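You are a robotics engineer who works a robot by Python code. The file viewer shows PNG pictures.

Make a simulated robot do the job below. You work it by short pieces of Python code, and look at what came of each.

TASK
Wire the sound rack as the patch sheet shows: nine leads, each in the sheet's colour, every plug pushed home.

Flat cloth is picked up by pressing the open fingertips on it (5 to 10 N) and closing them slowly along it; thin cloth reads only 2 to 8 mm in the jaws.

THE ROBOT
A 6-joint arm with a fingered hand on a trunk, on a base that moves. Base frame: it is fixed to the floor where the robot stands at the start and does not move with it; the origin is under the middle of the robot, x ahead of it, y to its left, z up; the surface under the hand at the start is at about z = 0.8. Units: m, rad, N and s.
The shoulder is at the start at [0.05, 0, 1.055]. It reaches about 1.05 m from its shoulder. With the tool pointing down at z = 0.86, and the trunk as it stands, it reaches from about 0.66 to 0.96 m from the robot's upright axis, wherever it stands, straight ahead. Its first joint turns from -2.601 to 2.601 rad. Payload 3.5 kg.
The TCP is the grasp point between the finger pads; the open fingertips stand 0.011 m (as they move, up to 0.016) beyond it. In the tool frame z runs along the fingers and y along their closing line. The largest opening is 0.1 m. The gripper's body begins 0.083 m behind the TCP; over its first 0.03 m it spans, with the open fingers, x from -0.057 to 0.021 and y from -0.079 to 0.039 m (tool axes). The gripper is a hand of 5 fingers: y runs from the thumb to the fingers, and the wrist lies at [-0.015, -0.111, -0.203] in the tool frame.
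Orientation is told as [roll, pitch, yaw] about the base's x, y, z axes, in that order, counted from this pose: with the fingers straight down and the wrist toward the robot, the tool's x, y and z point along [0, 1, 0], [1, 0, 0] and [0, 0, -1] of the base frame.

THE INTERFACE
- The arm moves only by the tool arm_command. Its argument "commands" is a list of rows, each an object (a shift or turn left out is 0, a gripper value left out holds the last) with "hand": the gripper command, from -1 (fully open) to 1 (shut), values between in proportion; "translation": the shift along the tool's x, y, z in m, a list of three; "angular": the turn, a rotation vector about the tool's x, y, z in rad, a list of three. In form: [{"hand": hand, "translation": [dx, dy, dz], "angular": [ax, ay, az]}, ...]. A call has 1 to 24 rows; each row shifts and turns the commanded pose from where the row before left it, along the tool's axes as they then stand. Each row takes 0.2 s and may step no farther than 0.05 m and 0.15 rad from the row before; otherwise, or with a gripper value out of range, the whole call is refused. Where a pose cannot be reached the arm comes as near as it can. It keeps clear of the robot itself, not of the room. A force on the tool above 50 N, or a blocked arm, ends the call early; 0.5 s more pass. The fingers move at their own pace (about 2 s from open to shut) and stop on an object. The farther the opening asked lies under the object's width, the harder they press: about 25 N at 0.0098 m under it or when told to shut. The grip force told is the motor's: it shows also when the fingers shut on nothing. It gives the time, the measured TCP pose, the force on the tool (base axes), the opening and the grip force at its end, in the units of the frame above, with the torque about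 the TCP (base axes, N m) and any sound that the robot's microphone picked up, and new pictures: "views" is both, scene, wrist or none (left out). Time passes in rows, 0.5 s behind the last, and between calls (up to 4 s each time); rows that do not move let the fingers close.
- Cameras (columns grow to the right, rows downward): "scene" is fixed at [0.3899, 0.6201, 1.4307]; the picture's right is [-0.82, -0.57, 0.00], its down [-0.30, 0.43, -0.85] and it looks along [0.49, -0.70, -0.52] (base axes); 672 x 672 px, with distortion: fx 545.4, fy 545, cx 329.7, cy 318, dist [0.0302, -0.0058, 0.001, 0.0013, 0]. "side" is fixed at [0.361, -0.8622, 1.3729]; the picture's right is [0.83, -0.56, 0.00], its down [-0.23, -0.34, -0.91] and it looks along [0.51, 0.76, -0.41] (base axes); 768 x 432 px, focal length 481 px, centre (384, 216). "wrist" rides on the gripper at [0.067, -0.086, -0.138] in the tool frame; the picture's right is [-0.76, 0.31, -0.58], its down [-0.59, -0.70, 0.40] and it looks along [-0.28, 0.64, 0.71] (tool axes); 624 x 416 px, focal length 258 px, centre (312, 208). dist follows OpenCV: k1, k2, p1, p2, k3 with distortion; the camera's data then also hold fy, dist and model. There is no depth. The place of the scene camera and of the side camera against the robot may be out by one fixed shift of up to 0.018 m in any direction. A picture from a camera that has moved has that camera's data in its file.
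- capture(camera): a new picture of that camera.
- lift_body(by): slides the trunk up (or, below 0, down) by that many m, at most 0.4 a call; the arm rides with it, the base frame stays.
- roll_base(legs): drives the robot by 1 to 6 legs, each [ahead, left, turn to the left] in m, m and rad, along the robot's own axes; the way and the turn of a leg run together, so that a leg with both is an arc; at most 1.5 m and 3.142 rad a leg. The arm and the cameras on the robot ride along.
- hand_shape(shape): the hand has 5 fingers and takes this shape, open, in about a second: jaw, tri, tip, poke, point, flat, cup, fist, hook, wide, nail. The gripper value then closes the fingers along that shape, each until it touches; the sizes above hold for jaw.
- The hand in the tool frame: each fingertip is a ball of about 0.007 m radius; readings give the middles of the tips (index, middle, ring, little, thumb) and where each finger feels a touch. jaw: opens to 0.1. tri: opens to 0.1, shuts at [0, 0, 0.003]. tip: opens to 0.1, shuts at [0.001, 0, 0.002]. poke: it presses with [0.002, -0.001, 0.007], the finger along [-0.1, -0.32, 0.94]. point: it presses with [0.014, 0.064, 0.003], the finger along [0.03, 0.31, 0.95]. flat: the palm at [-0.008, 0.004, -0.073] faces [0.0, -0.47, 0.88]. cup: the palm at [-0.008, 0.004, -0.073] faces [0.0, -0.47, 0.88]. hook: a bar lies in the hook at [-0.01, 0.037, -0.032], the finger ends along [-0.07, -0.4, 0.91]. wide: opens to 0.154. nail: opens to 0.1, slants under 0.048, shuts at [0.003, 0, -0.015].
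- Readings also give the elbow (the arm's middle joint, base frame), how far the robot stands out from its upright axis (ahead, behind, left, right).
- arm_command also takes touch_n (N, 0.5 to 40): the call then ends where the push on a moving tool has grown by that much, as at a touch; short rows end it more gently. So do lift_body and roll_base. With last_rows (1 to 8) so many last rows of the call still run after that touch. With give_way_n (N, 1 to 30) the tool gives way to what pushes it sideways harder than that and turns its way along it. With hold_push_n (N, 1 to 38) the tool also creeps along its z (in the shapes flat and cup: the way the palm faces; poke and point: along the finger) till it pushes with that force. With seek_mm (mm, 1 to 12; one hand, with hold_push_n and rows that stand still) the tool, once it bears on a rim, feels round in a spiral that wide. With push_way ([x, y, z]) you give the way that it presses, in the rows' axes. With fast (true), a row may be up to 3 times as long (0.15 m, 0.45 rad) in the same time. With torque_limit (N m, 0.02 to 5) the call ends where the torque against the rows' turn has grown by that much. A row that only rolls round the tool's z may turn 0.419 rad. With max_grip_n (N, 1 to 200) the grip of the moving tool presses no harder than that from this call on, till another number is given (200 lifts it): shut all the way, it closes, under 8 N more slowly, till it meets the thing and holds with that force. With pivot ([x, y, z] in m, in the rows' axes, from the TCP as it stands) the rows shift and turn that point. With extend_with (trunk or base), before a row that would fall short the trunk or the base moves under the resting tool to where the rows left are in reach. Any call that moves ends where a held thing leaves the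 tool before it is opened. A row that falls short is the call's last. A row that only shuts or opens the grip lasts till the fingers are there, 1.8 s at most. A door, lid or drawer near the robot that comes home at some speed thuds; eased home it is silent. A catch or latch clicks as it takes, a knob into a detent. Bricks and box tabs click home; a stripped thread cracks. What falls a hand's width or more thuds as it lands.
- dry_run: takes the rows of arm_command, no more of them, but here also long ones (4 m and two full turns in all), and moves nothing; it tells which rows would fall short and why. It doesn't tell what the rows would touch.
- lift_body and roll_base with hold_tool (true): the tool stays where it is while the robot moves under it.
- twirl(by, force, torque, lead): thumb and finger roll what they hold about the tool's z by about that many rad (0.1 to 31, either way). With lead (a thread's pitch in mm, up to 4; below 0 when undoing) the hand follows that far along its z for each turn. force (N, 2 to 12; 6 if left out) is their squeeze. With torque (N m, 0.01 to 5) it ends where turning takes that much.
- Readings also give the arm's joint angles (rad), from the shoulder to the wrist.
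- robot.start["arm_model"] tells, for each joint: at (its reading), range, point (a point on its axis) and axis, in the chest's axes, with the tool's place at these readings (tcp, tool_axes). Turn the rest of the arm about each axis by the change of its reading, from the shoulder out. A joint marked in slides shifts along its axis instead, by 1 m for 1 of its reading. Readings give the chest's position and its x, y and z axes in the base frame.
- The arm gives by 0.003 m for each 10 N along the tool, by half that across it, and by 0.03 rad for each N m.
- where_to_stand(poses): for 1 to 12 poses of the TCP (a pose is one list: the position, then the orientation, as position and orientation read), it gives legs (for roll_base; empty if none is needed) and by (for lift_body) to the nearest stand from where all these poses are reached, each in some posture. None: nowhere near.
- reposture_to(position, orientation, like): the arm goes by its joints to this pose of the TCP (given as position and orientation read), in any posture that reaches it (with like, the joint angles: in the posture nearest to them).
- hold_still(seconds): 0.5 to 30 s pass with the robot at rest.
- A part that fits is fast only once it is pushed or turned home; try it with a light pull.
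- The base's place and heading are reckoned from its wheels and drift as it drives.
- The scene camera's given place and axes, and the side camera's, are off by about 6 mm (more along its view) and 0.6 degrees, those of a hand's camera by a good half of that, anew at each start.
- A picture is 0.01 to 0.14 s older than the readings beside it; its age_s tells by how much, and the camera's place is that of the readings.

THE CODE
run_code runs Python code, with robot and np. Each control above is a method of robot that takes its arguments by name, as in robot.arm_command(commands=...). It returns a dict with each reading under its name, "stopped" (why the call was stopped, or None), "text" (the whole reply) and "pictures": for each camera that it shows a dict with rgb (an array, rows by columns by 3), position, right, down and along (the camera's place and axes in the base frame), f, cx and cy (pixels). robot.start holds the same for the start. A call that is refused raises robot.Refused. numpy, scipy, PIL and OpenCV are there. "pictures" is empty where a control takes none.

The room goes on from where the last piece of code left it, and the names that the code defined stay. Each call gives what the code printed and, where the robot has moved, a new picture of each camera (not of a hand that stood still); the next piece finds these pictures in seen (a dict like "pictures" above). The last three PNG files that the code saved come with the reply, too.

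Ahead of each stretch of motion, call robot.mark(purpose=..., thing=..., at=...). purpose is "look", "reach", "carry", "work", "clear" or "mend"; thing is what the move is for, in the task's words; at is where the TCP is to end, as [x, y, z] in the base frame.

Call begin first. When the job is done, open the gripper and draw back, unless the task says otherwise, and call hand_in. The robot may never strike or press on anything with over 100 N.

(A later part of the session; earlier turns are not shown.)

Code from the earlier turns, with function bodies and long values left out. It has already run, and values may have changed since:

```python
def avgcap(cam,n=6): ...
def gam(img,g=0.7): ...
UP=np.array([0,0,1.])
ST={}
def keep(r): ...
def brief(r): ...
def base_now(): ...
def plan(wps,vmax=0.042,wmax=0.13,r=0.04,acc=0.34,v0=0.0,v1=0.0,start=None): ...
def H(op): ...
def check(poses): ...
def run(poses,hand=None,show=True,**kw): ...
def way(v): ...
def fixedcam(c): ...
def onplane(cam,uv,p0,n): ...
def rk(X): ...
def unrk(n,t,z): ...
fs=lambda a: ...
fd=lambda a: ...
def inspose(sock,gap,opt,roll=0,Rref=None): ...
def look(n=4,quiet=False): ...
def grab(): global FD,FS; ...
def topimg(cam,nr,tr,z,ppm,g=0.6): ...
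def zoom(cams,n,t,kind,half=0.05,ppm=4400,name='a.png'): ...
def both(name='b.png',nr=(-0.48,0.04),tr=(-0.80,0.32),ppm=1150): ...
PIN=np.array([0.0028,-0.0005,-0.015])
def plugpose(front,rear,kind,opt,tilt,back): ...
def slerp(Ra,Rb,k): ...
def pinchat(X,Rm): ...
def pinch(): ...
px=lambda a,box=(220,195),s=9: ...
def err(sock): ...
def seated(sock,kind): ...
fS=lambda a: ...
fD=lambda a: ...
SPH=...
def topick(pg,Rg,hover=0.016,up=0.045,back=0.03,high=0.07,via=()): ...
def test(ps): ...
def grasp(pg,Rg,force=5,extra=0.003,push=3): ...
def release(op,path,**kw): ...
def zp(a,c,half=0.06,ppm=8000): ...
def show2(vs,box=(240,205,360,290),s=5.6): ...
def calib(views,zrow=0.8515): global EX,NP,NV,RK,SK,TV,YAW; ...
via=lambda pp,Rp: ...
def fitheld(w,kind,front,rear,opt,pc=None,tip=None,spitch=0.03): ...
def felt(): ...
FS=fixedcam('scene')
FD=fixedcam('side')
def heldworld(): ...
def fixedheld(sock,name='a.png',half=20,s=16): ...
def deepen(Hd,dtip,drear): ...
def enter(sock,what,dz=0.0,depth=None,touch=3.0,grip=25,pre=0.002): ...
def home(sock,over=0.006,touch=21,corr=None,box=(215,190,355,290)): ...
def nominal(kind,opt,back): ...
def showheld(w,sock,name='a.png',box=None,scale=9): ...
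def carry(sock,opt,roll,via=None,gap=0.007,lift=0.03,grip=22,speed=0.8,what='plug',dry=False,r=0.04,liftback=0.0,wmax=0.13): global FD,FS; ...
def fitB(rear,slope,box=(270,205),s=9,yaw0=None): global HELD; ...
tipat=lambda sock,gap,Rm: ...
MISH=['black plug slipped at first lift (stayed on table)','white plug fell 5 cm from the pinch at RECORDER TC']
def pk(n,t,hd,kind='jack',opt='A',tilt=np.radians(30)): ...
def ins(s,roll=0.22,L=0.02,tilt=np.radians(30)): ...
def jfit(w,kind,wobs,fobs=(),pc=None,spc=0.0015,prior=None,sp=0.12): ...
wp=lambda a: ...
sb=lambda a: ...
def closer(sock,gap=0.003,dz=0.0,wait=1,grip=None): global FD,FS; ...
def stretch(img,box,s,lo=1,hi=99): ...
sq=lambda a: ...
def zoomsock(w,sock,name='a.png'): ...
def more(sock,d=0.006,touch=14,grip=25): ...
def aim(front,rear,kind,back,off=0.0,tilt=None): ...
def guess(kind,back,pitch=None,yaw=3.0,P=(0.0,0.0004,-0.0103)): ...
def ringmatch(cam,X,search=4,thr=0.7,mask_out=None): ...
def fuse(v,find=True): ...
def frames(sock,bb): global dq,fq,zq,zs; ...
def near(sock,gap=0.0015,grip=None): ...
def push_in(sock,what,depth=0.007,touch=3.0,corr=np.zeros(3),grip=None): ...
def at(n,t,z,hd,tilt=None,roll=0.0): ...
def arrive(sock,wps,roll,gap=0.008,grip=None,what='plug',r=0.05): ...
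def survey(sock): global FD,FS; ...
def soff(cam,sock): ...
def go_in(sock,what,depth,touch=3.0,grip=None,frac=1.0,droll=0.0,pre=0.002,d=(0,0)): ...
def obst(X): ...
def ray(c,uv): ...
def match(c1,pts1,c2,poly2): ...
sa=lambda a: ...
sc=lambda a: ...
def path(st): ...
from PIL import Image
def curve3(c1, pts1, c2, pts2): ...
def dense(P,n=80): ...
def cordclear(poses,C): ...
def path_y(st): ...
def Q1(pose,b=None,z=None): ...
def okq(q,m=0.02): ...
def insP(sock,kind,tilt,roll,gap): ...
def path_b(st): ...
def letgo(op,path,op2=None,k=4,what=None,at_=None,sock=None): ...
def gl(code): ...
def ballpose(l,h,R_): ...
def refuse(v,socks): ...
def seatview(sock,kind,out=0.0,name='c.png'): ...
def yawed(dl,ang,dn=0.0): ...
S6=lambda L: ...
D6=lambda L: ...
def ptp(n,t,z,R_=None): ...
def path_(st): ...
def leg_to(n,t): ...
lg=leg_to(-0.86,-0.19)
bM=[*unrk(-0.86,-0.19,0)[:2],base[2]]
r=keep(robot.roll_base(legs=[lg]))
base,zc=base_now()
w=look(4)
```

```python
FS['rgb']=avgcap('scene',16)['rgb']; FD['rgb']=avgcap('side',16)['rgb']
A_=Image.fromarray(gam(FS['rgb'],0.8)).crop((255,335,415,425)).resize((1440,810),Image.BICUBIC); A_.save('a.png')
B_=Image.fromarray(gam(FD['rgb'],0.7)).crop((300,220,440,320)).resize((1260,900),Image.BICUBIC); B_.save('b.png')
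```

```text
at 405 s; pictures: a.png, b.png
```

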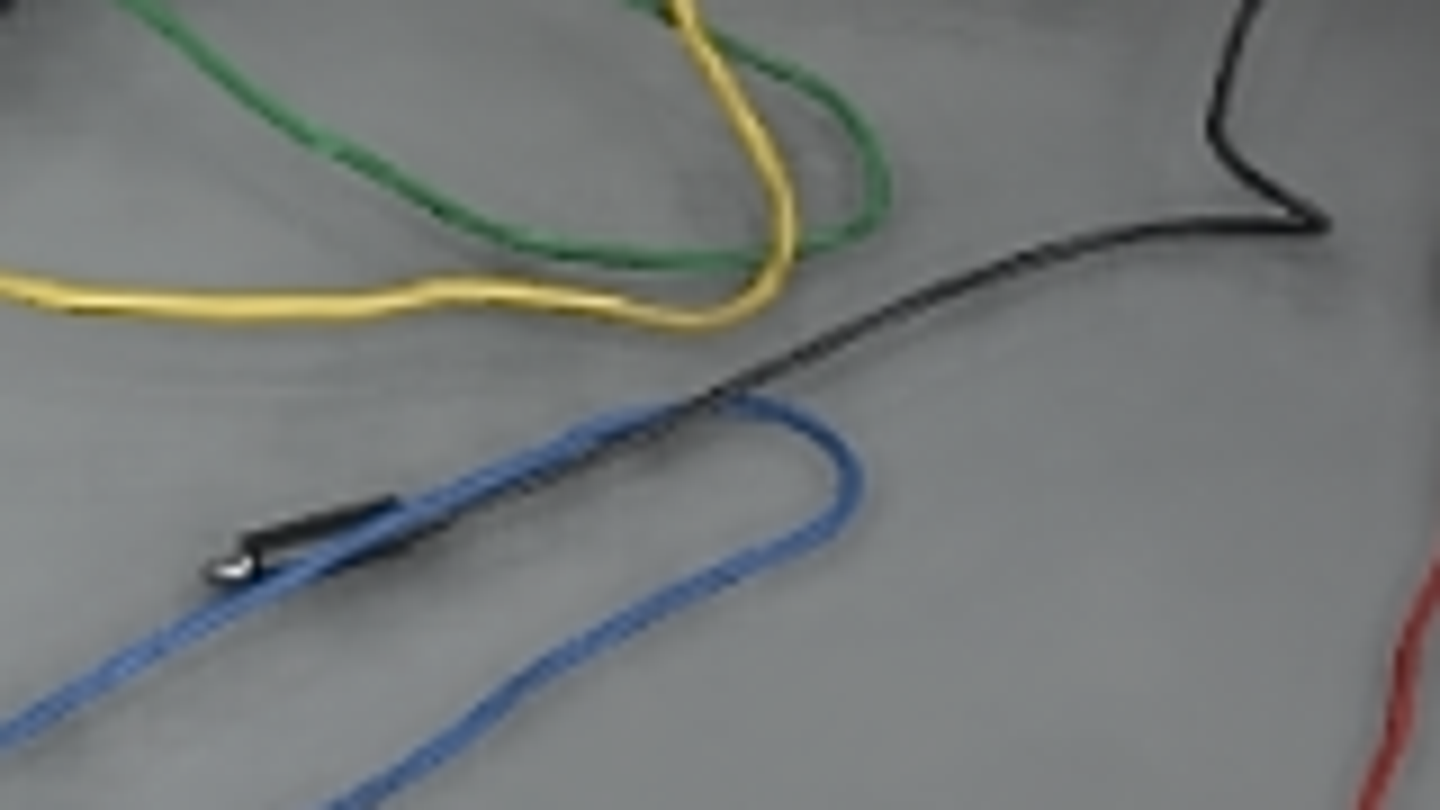

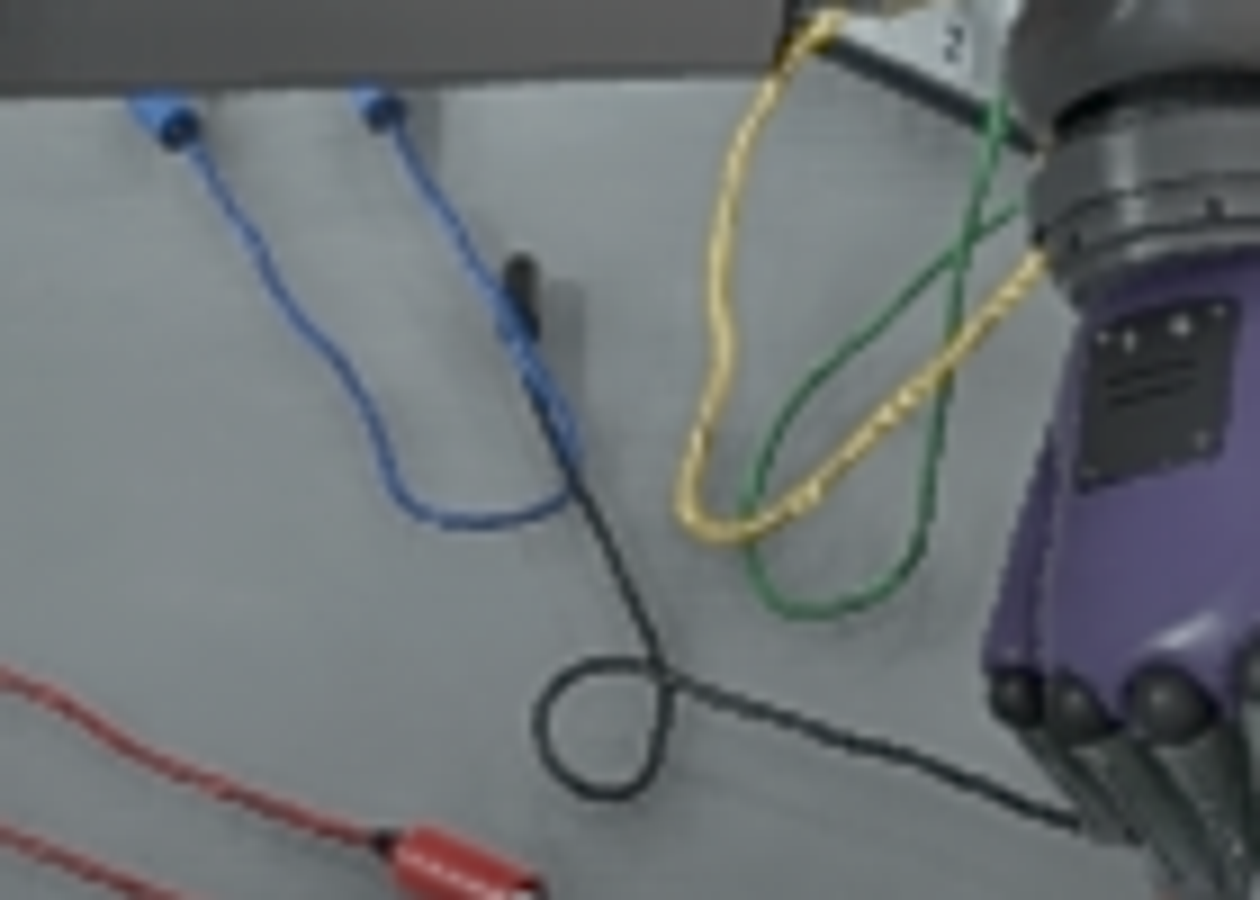

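```python
ps=plan([at(-0.275,-0.575,0.868,-66)],vmax=0.045)
check(ps); run(ps,1.0)
grab(); both('a.png',(-0.5,0.05),(-0.85,0.2),900)
FS['rgb']=avgcap('scene',8)['rgb']
Image.fromarray(gam(FS['rgb'],0.8)).crop((235,315,435,445)).resize((1400,910),Image.BICUBIC).save('b.png')
```

```text
6 rows; clear {'rack': (0.145, 'wrist'), 'sheet': (0.149, 'wrist'), 'table': (0.06, 'thumbip'), 'plugs': (0.116, 'wrist')} slide 0.151..0.173 q5 -1.69..-1.57 |q4| 0.77 |q6| 2.70 dq 0.05
time: 407.0 | position: [0.8496, -0.4871, 0.8552] | orientation: [0.491, 0.0, -2.603] | contact_force: [-0.4, -0.1, 0.4] | wrist_torque: [0.0, -0.02, 0.01] | opening: 0.0021 | finger_force: 5.5 | fingertips: [[0.0058, 0.009, -0.0138], [-0.0081, -0.0153, -0.049], [-0.0237, -0.0185, -0.0551], [-0.0323, -0.0168, -0.0622], [0.0013, -0.0086, -0.0165]] | touch: [[0.0021, 0.0071, -0.0088], -, -, -, [-0.0009, -0.0039, -0.0089]] | joint angles: [0.262, 1.377, 0.0, 0.173, -0.77, -1.573, 2.574] | joints allow a turn about the tool's z of: [0.524, -1.92]
   off target mm [ 0.6 -3.1  1.8] rad [-0.002 -0.001 -0.   ]
at 407 s; pictures: scene, wrist, side, a.png, b.png
```

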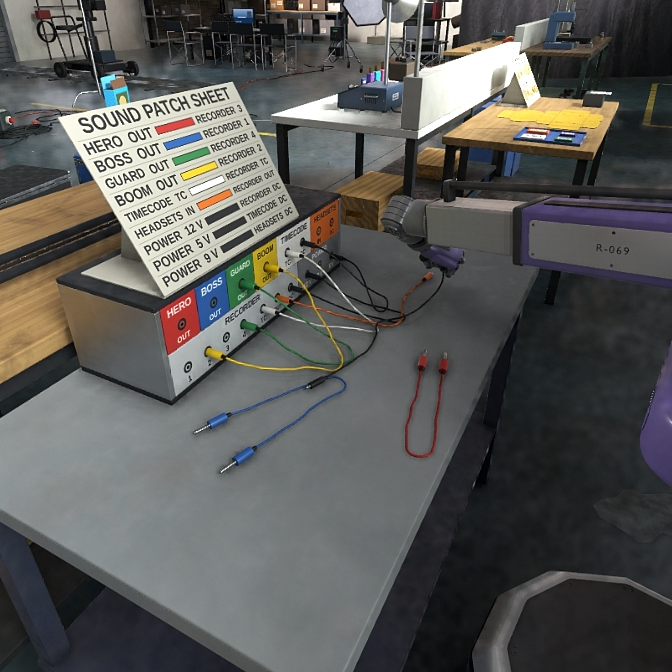

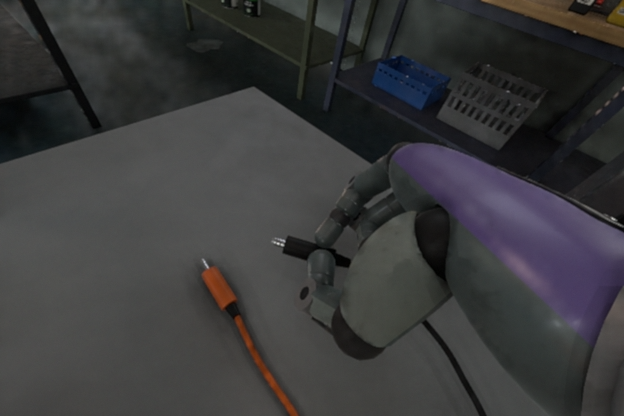

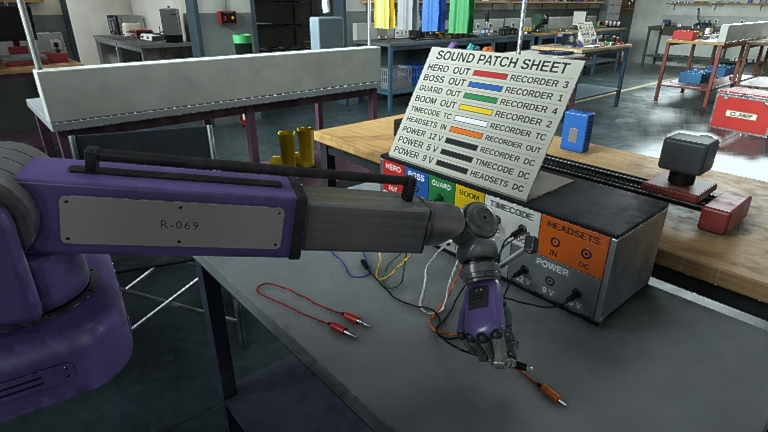

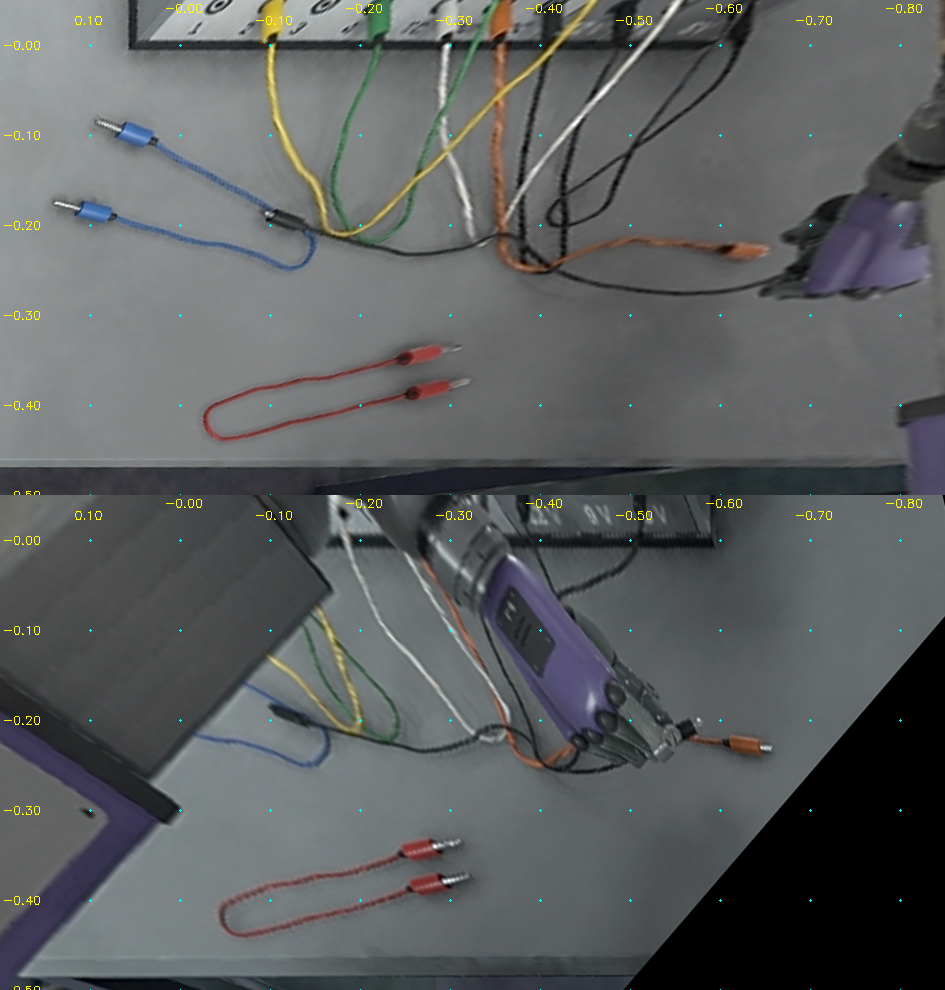

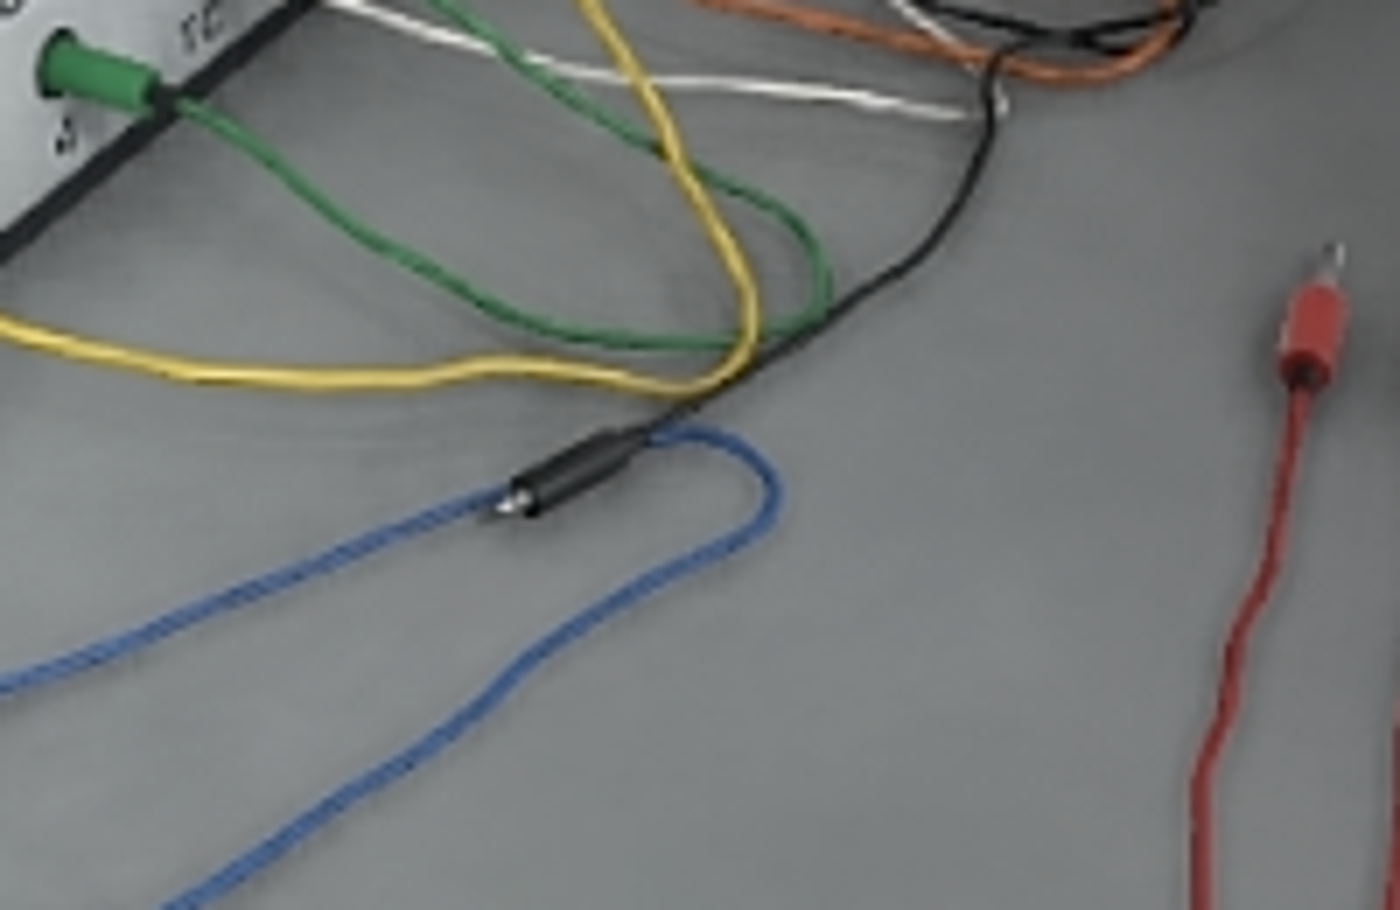

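```python
base,zc=base_now()
for hd in (70,80,90): print('A1 later',hd,Q1(at(-0.25,-0.28,0.809,hd)))
ps=plan([at(-0.325,-0.64,0.84,-80),at(-0.37,-0.745,0.826,-92)],vmax=0.036)
Q=check(ps); print(Q[-1].round(2))
robot.mark(purpose="mend",thing="third black lead's first plug",at=[float(x) for x in at(-0.37,-0.745,0.809,-92)[0]])
run(ps,1.0,max_grip_n=5)
grab(); both('a.png',(-0.5,0.05),(-0.87,0.18),900)
w=look(6); show2((w,))
```

```text
A1 later 70 [ 0.21  1.17  0.    0.    0.73 -0.59 -0.32]
A1 later 80 [ 0.25  1.19  0.    0.02  0.81 -0.74 -0.53]
A1 later 90 [ 0.27  1.2   0.    0.04  0.85 -0.89 -0.69]
9 rows; clear {'rack': (0.159, 'wrist'), 'sheet': (0.167, 'wrist'), 'table': (0.018, 'thumbip'), 'plugs': (0.13, 'wrist')} slide 0.176..0.255 q5 -1.65..-1.58 |q4| 0.77 |q6| 2.72 dq 0.05
[ 0.55  1.34  0.    0.26 -0.73 -1.65  2.72]
time: 408.6 | position: [0.8261, -0.5266, 0.8365] | orientation: [0.495, 0.005, -2.742] | contact_force: [-0.3, 0.9, -0.6] | wrist_torque: [0.0, 0.01, 0.01] | opening: 0.0002 | finger_force: 0.0 | fingertips: [[0.0049, 0.0045, -0.016], [-0.0082, -0.0108, -0.0336], [-0.0228, -0.0157, -0.041], [-0.0326, -0.0158, -0.0496], [0.0025, -0.0069, -0.0141]] | joint angles: [0.333, 1.351, 0.0, 0.187, -0.754, -1.595, 2.646] | joints allow a turn about the tool's z of: [0.524, -2.094] | stopped in row 5: the held thing left the tool; the commanded pose is now the measured one
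   off target mm [ 53.1 138.   25.1] rad [-0.005 -0.006  0.314]
look: socks [] d [-0.4 -0.   0.4  0.6  0.3 -0.4] res []
at 409 s; pictures: scene, wrist, side, a.png
```

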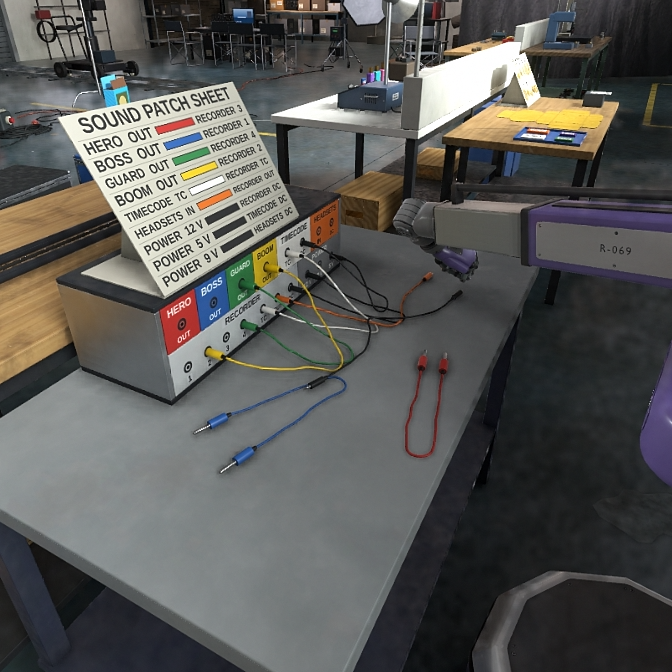

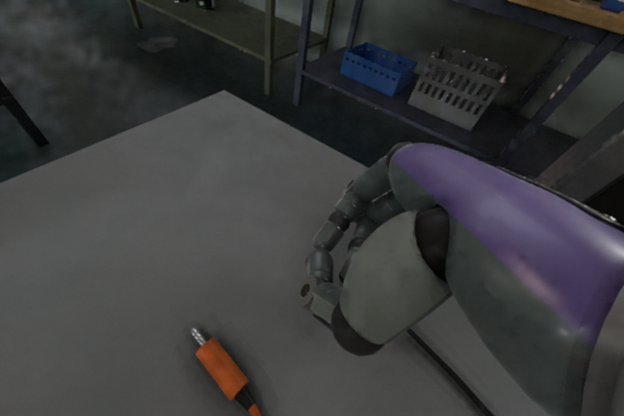

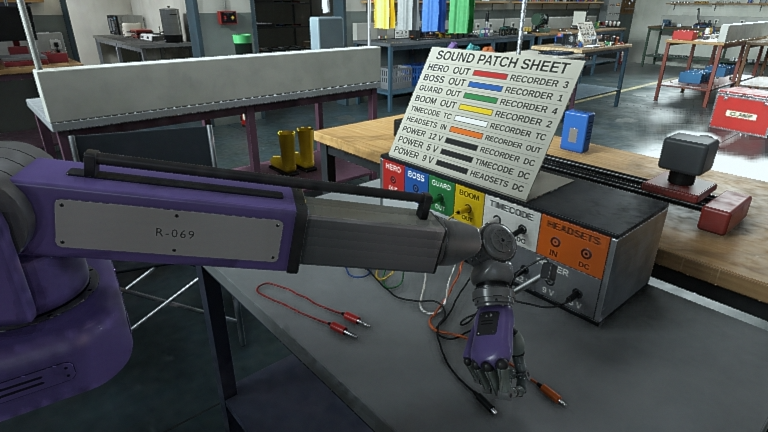

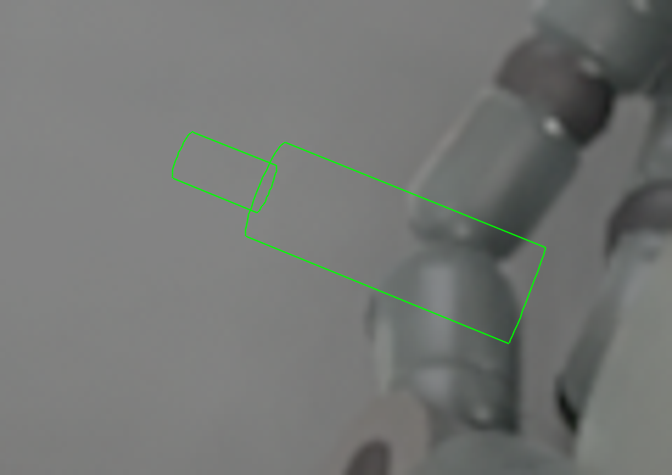

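```python
MISH.append('third black plug rolled out of the pinch while its cord uncurled, fell ~5 cm onto the table')
FS['rgb']=avgcap('scene',16)['rgb']; FD['rgb']=avgcap('side',16)['rgb']
both('b.png',(-0.5,0.05),(-0.87,0.18),900)
zoom([FS,FD],-0.32,-0.575,'dc',0.06,6000,'a.png'); print(rk(pinch()))
```

```text
[-0.3027 -0.6143  0.8514]
at 409 s; pictures: b.png, a.png
```

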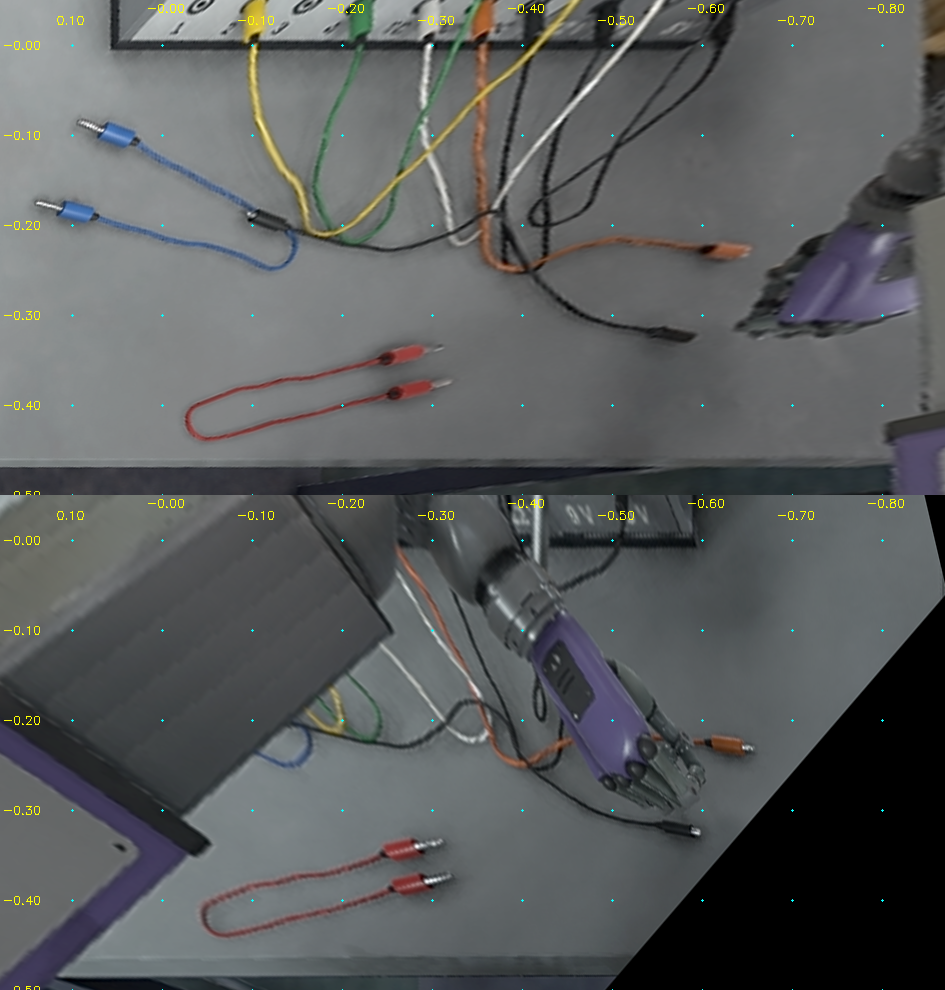

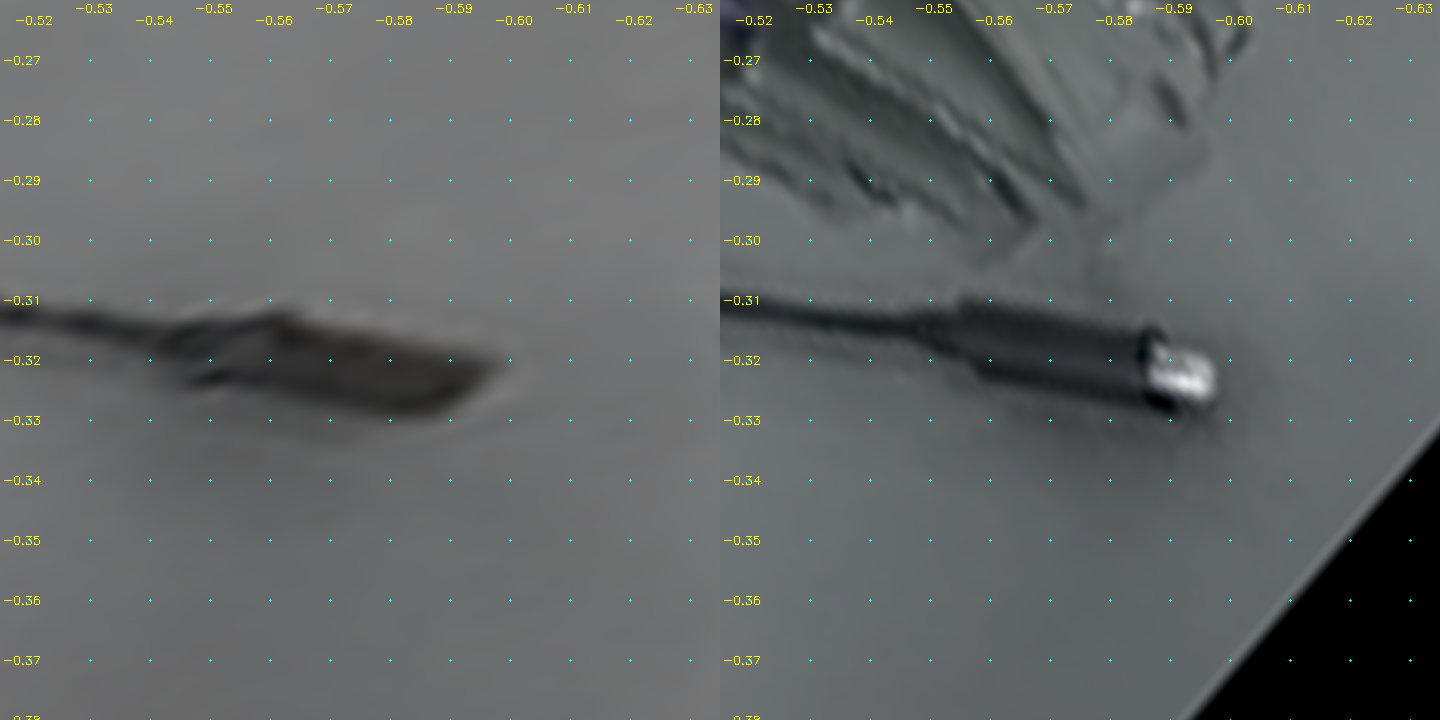

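```python
pg,Rg=aim((-0.3225,-0.589),(-0.317,-0.558),'dc',0.021)
print(Q1((pg,Rg)))
ps=plan([(pg+0.016*UP,Rg)]); check(ps+[(pg,Rg)])
robot.mark(purpose="mend",thing="third black lead's first plug",at=[float(x) for x in pg])
run(ps+[ps[-1]],H(0.025))
w=look(8); c_=(-0.32,-0.574)
zoom([w['cam']|{'rgb':gam(w['rgb'])}],*c_,'dc',0.06,8000,'a.png')
```

```text
[ 0.31  1.3   0.    0.23 -0.57 -1.85  3.04]
7 rows; clear {'rack': (0.132, 'wrist'), 'sheet': (0.154, 'wrist'), 'table': (0.001, 'thumbip'), 'plugs': (0.104, 'wrist')} slide 0.191..0.229 q5 -1.87..-1.62 |q4| 0.74 |q6| 3.04 dq 0.10
time: 410.7 | position: [0.801, -0.4841, 0.8104] | orientation: [0.478, -0.004, 3.087] | contact_force: [-0.2, 0.1, 0.2] | wrist_torque: [0.02, 0.02, -0.03] | opening: 0.0247 | finger_force: 0.1 | fingertips: [[0.0027, 0.0196, -0.0131], [-0.0082, -0.0108, -0.0336], [-0.0244, -0.016, -0.041], [-0.0326, -0.0158, -0.0496], [0.0023, -0.0214, -0.0152]] | joint angles: [0.316, 1.325, 0.0, 0.223, -0.574, -1.871, 3.011] | joints allow a turn about the tool's z of: [0.0, -2.793]
   off target mm [-1.  -1.6  0.5] rad [0.011 0.003 0.001]
look: socks [] d [ 0.5  0.6 -0.1  0.   0.9  1.3] res []
at 411 s; pictures: scene, wrist, side, a.png
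```

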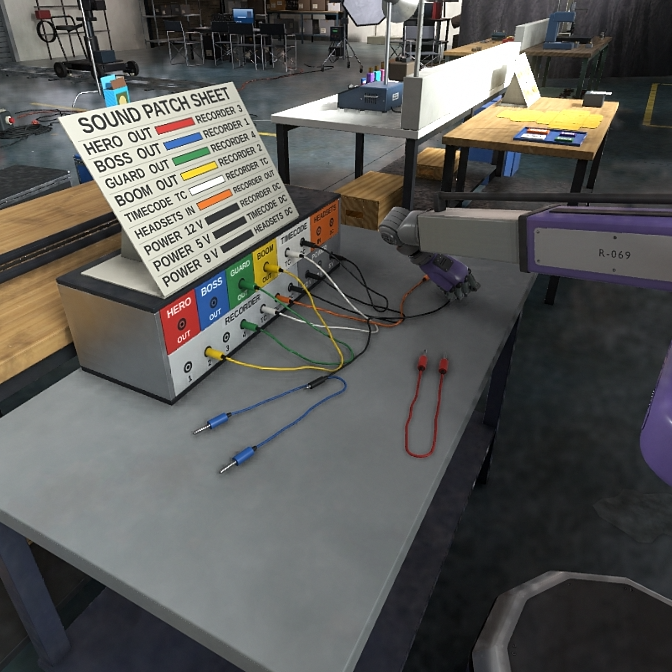

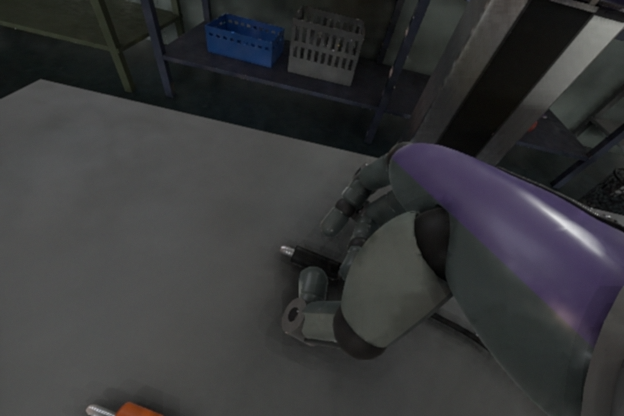

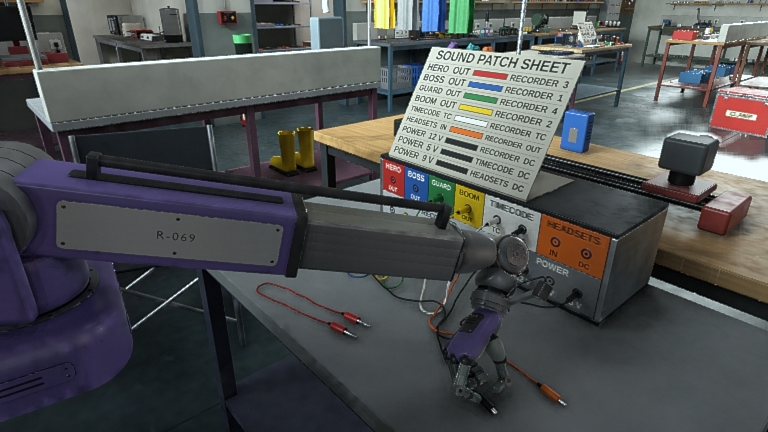

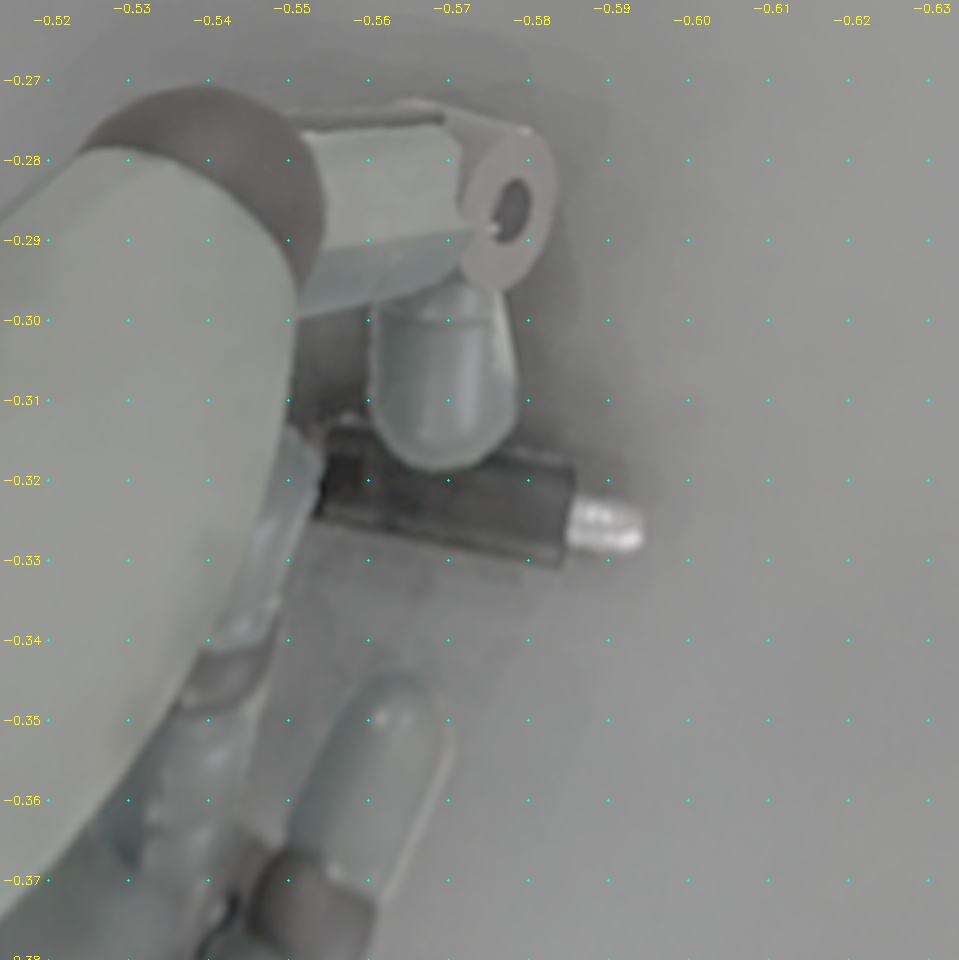

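```python
pg,Rg=aim((-0.3248,-0.585),(-0.319,-0.5545),'dc',0.021,off=4.5)
print(Q1((pg,Rg)))
w0,w1=grasp(pg,Rg); HELD=guess('dc',0.021,yaw=2,P=(0.001,0.0002,-0.013)); show2((w0,w1)); print(felt())
```

```text
[ 0.3   1.3   0.    0.22 -0.6  -1.82  2.99]
down: [0.7999, -0.4812, 0.7958] [0.4, -0.1, 1.3] [[-0.002, 0.0181, -0.0069], None, None, None, None] stopped in row 6: the force on
pinch [-0.3207 -0.5646  0.8102]
time: 414.9 | position: [0.7999, -0.4787, 0.7941] | orientation: [0.495, 0.002, -3.135] | contact_force: [-1.2, -0.2, 2.9] | mean force: [0.03, 0.15, 3.35] | wrist_torque: [0.03, 0.02, 0.0] | opening: 0.0056 | finger_force: 5.2 | fingertips: [[0.0037, 0.0109, -0.0149], [-0.0084, -0.0166, -0.0453], [-0.023, -0.0188, -0.0516], [-0.0323, -0.0171, -0.0598], [0.0036, -0.0119, -0.0148]] | touch: [[0.0037, 0.0056, -0.0145], -, -, -, [0.0023, -0.0072, -0.0137]] | joint angles: [0.3, 1.299, 0.0, 0.216, -0.599, -1.815, 3.002] | joints allow a turn about the tool's z of: [0.0, -2.618]
pinch [-0.321  -0.5633  0.8087]
[ 0.003  -0.0008 -0.0141]
at 415 s; pictures: scene, wrist, side, a.png
```

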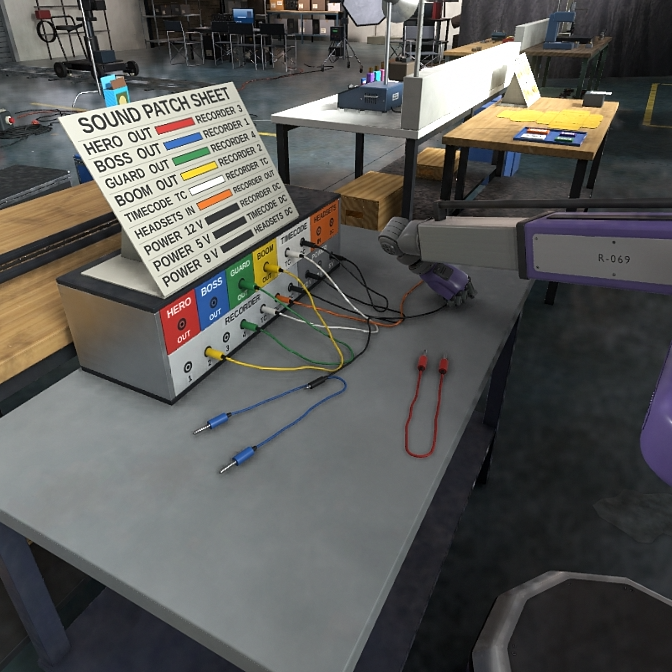

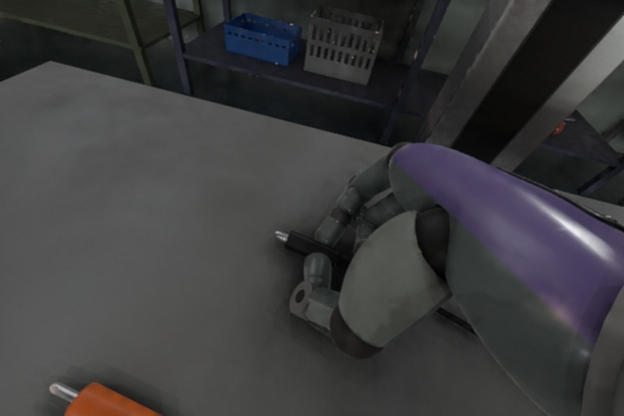

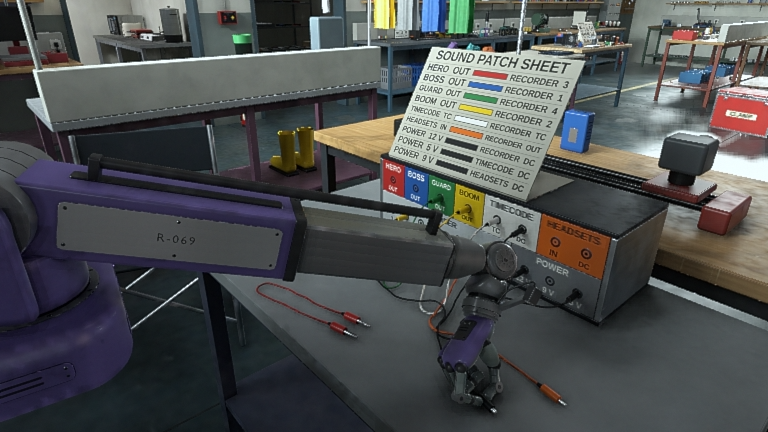

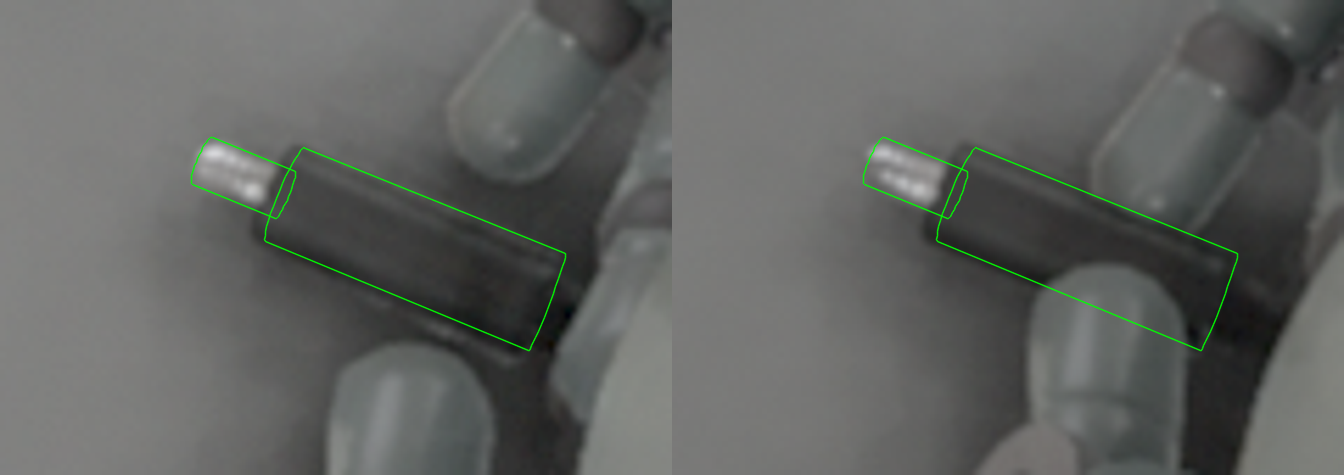

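```python
HELD=guess('dc',0.0218,yaw=2,P=(0.001,0.0,-0.013))
p0=ST['p'].copy(); R_=ST['R'].copy()
ps=plan([(p0+0.02*UP,R_,0.4),at(-0.345,-0.64,0.84,-96),at(-0.375,-0.755,0.84,-96)],vmax=0.036,r=0.02)
Q=check(ps); print(Q[-1].round(2))
robot.mark(purpose="carry",thing="third black lead's first plug",at=[float(x) for x in inspose('P9',0.008,'A',0.26)[0]])
run(ps,1.0,max_grip_n=11)
grab(); both('b.png',(-0.5,0.05),(-0.87,0.18),900)
w=look(6); show2((w,))
```

```text
9 rows; clear {'rack': (0.14, 'wrist'), 'sheet': (0.158, 'wrist'), 'table': (0.01, 'thumbip'), 'plugs': (0.106, 'wrist')} slide 0.212..0.265 q5 -1.83..-1.70 |q4| 0.71 |q6| 2.99 dq 0.05
[ 0.57  1.36  0.    0.26 -0.71 -1.7   2.74]
time: 417.8 | position: [0.7705, -0.6739, 0.8248] | orientation: [0.492, 0.003, -3.127] | contact_force: [0.4, -0.2, 0.2] | wrist_torque: [-0.04, -0.01, 0.03] | opening: 0.0027 | finger_force: 5.8 | fingertips: [[0.0039, 0.0083, -0.0146], [-0.0075, -0.0151, -0.0479], [-0.0227, -0.0193, -0.0545], [-0.0321, -0.018, -0.063], [0.004, -0.011, -0.0147]] | touch: [[0.0011, 0.0045, -0.0127], -, -, -, [0.0004, -0.0051, -0.0093]] | joint angles: [0.571, 1.358, 0.0, 0.264, -0.714, -1.698, 2.744] | joints allow a turn about the tool's z of: [0.349, -2.269]
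   off target mm [ 1.6  1.2 -0.6] rad [-0.003 -0.003 -0.001]
look: socks [] d [-0.3  0.4 -0.4  1.3 -0.5  0.4] res []
at 418 s; pictures: scene, wrist, side, b.png, a.png
```

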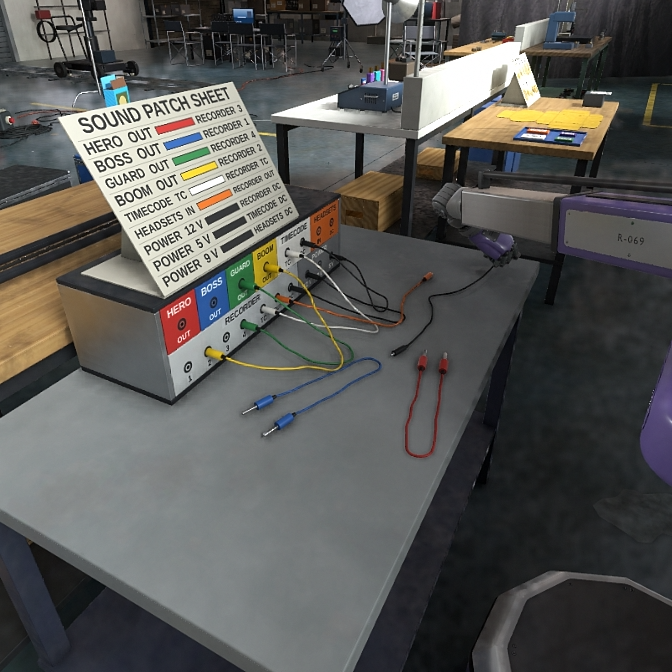

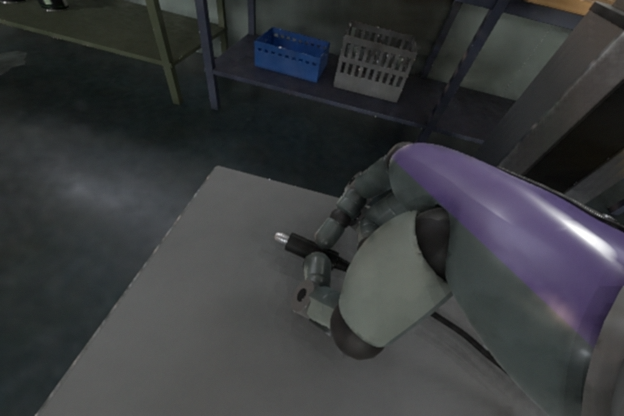

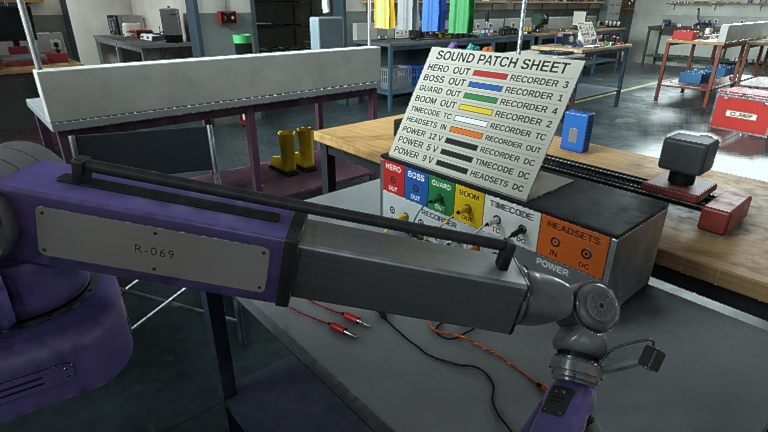

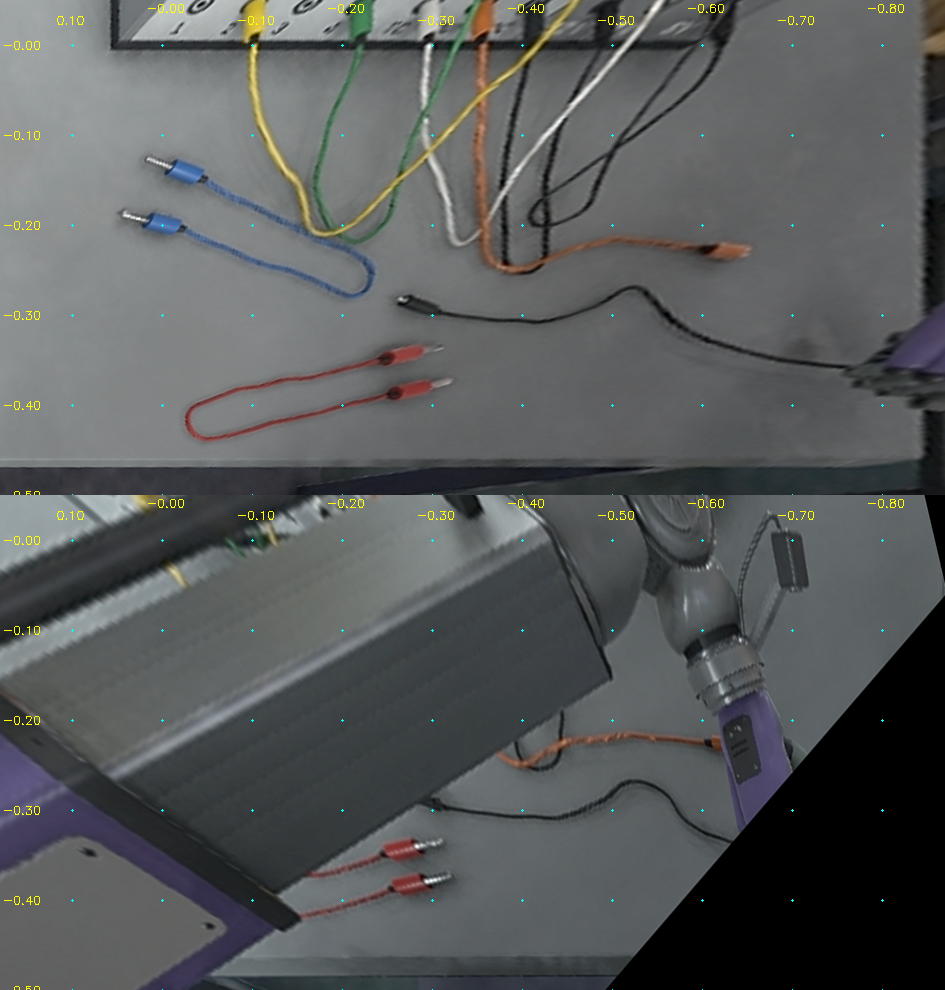

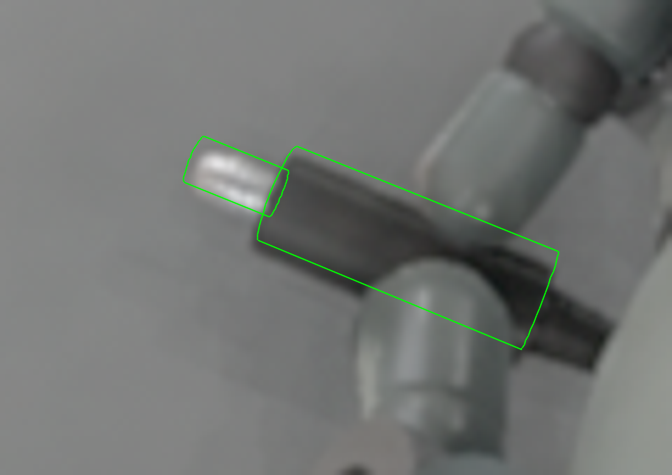

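```python
ps=plan([at(-0.30,-0.66,0.852,-70),at(-0.21,-0.585,0.855,-40),at(-0.125,-0.565,0.834,-15)],vmax=0.036,wmax=0.12,r=0.05)
Q=check(ps); print(Q[-1].round(2))
run(ps)
grab(); both('b.png',(-0.5,0.05),(-0.87,0.18),900)
w=look(6); show2((w,))
```

```text
15 rows; clear {'rack': (0.085, 'cam'), 'sheet': (0.115, 'cam'), 'table': (0.026, 'thumbip'), 'plugs': (0.06, 'thumbip')} slide 0.178..0.260 q5 -1.69..-0.93 |q4| 0.81 |q6| 2.73 dq 0.08
[ 0.24  1.33  0.    0.2  -0.76 -0.93  1.97]
time: 421.2 | position: [0.9825, -0.459, 0.8232] | orientation: [0.485, -0.002, -1.794] | contact_force: [0.3, -0.8, 0.0] | wrist_torque: [0.01, 0.0, -0.02] | opening: 0.0 | finger_force: 10.9 | fingertips: [[0.0062, 0.0037, -0.0173], [-0.0074, -0.0154, -0.0492], [-0.0227, -0.0193, -0.0545], [-0.0321, -0.018, -0.063], [0.0013, -0.0058, -0.017]] | joint angles: [0.243, 1.332, 0.0, 0.188, -0.784, -0.991, 2.035] | joints allow a turn about the tool's z of: [1.571, -1.047] | stopped in row 15: the held thing left the tool; the commanded pose is now the measured one
   off target mm [-16.7  -5.9   3.8] rad [-0.001  0.004 -0.081]
look: socks [] d [-0.9 -0.   0.  -0.   0.3  0.1] res []
at 421 s; pictures: scene, wrist, side, b.png, a.png
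```

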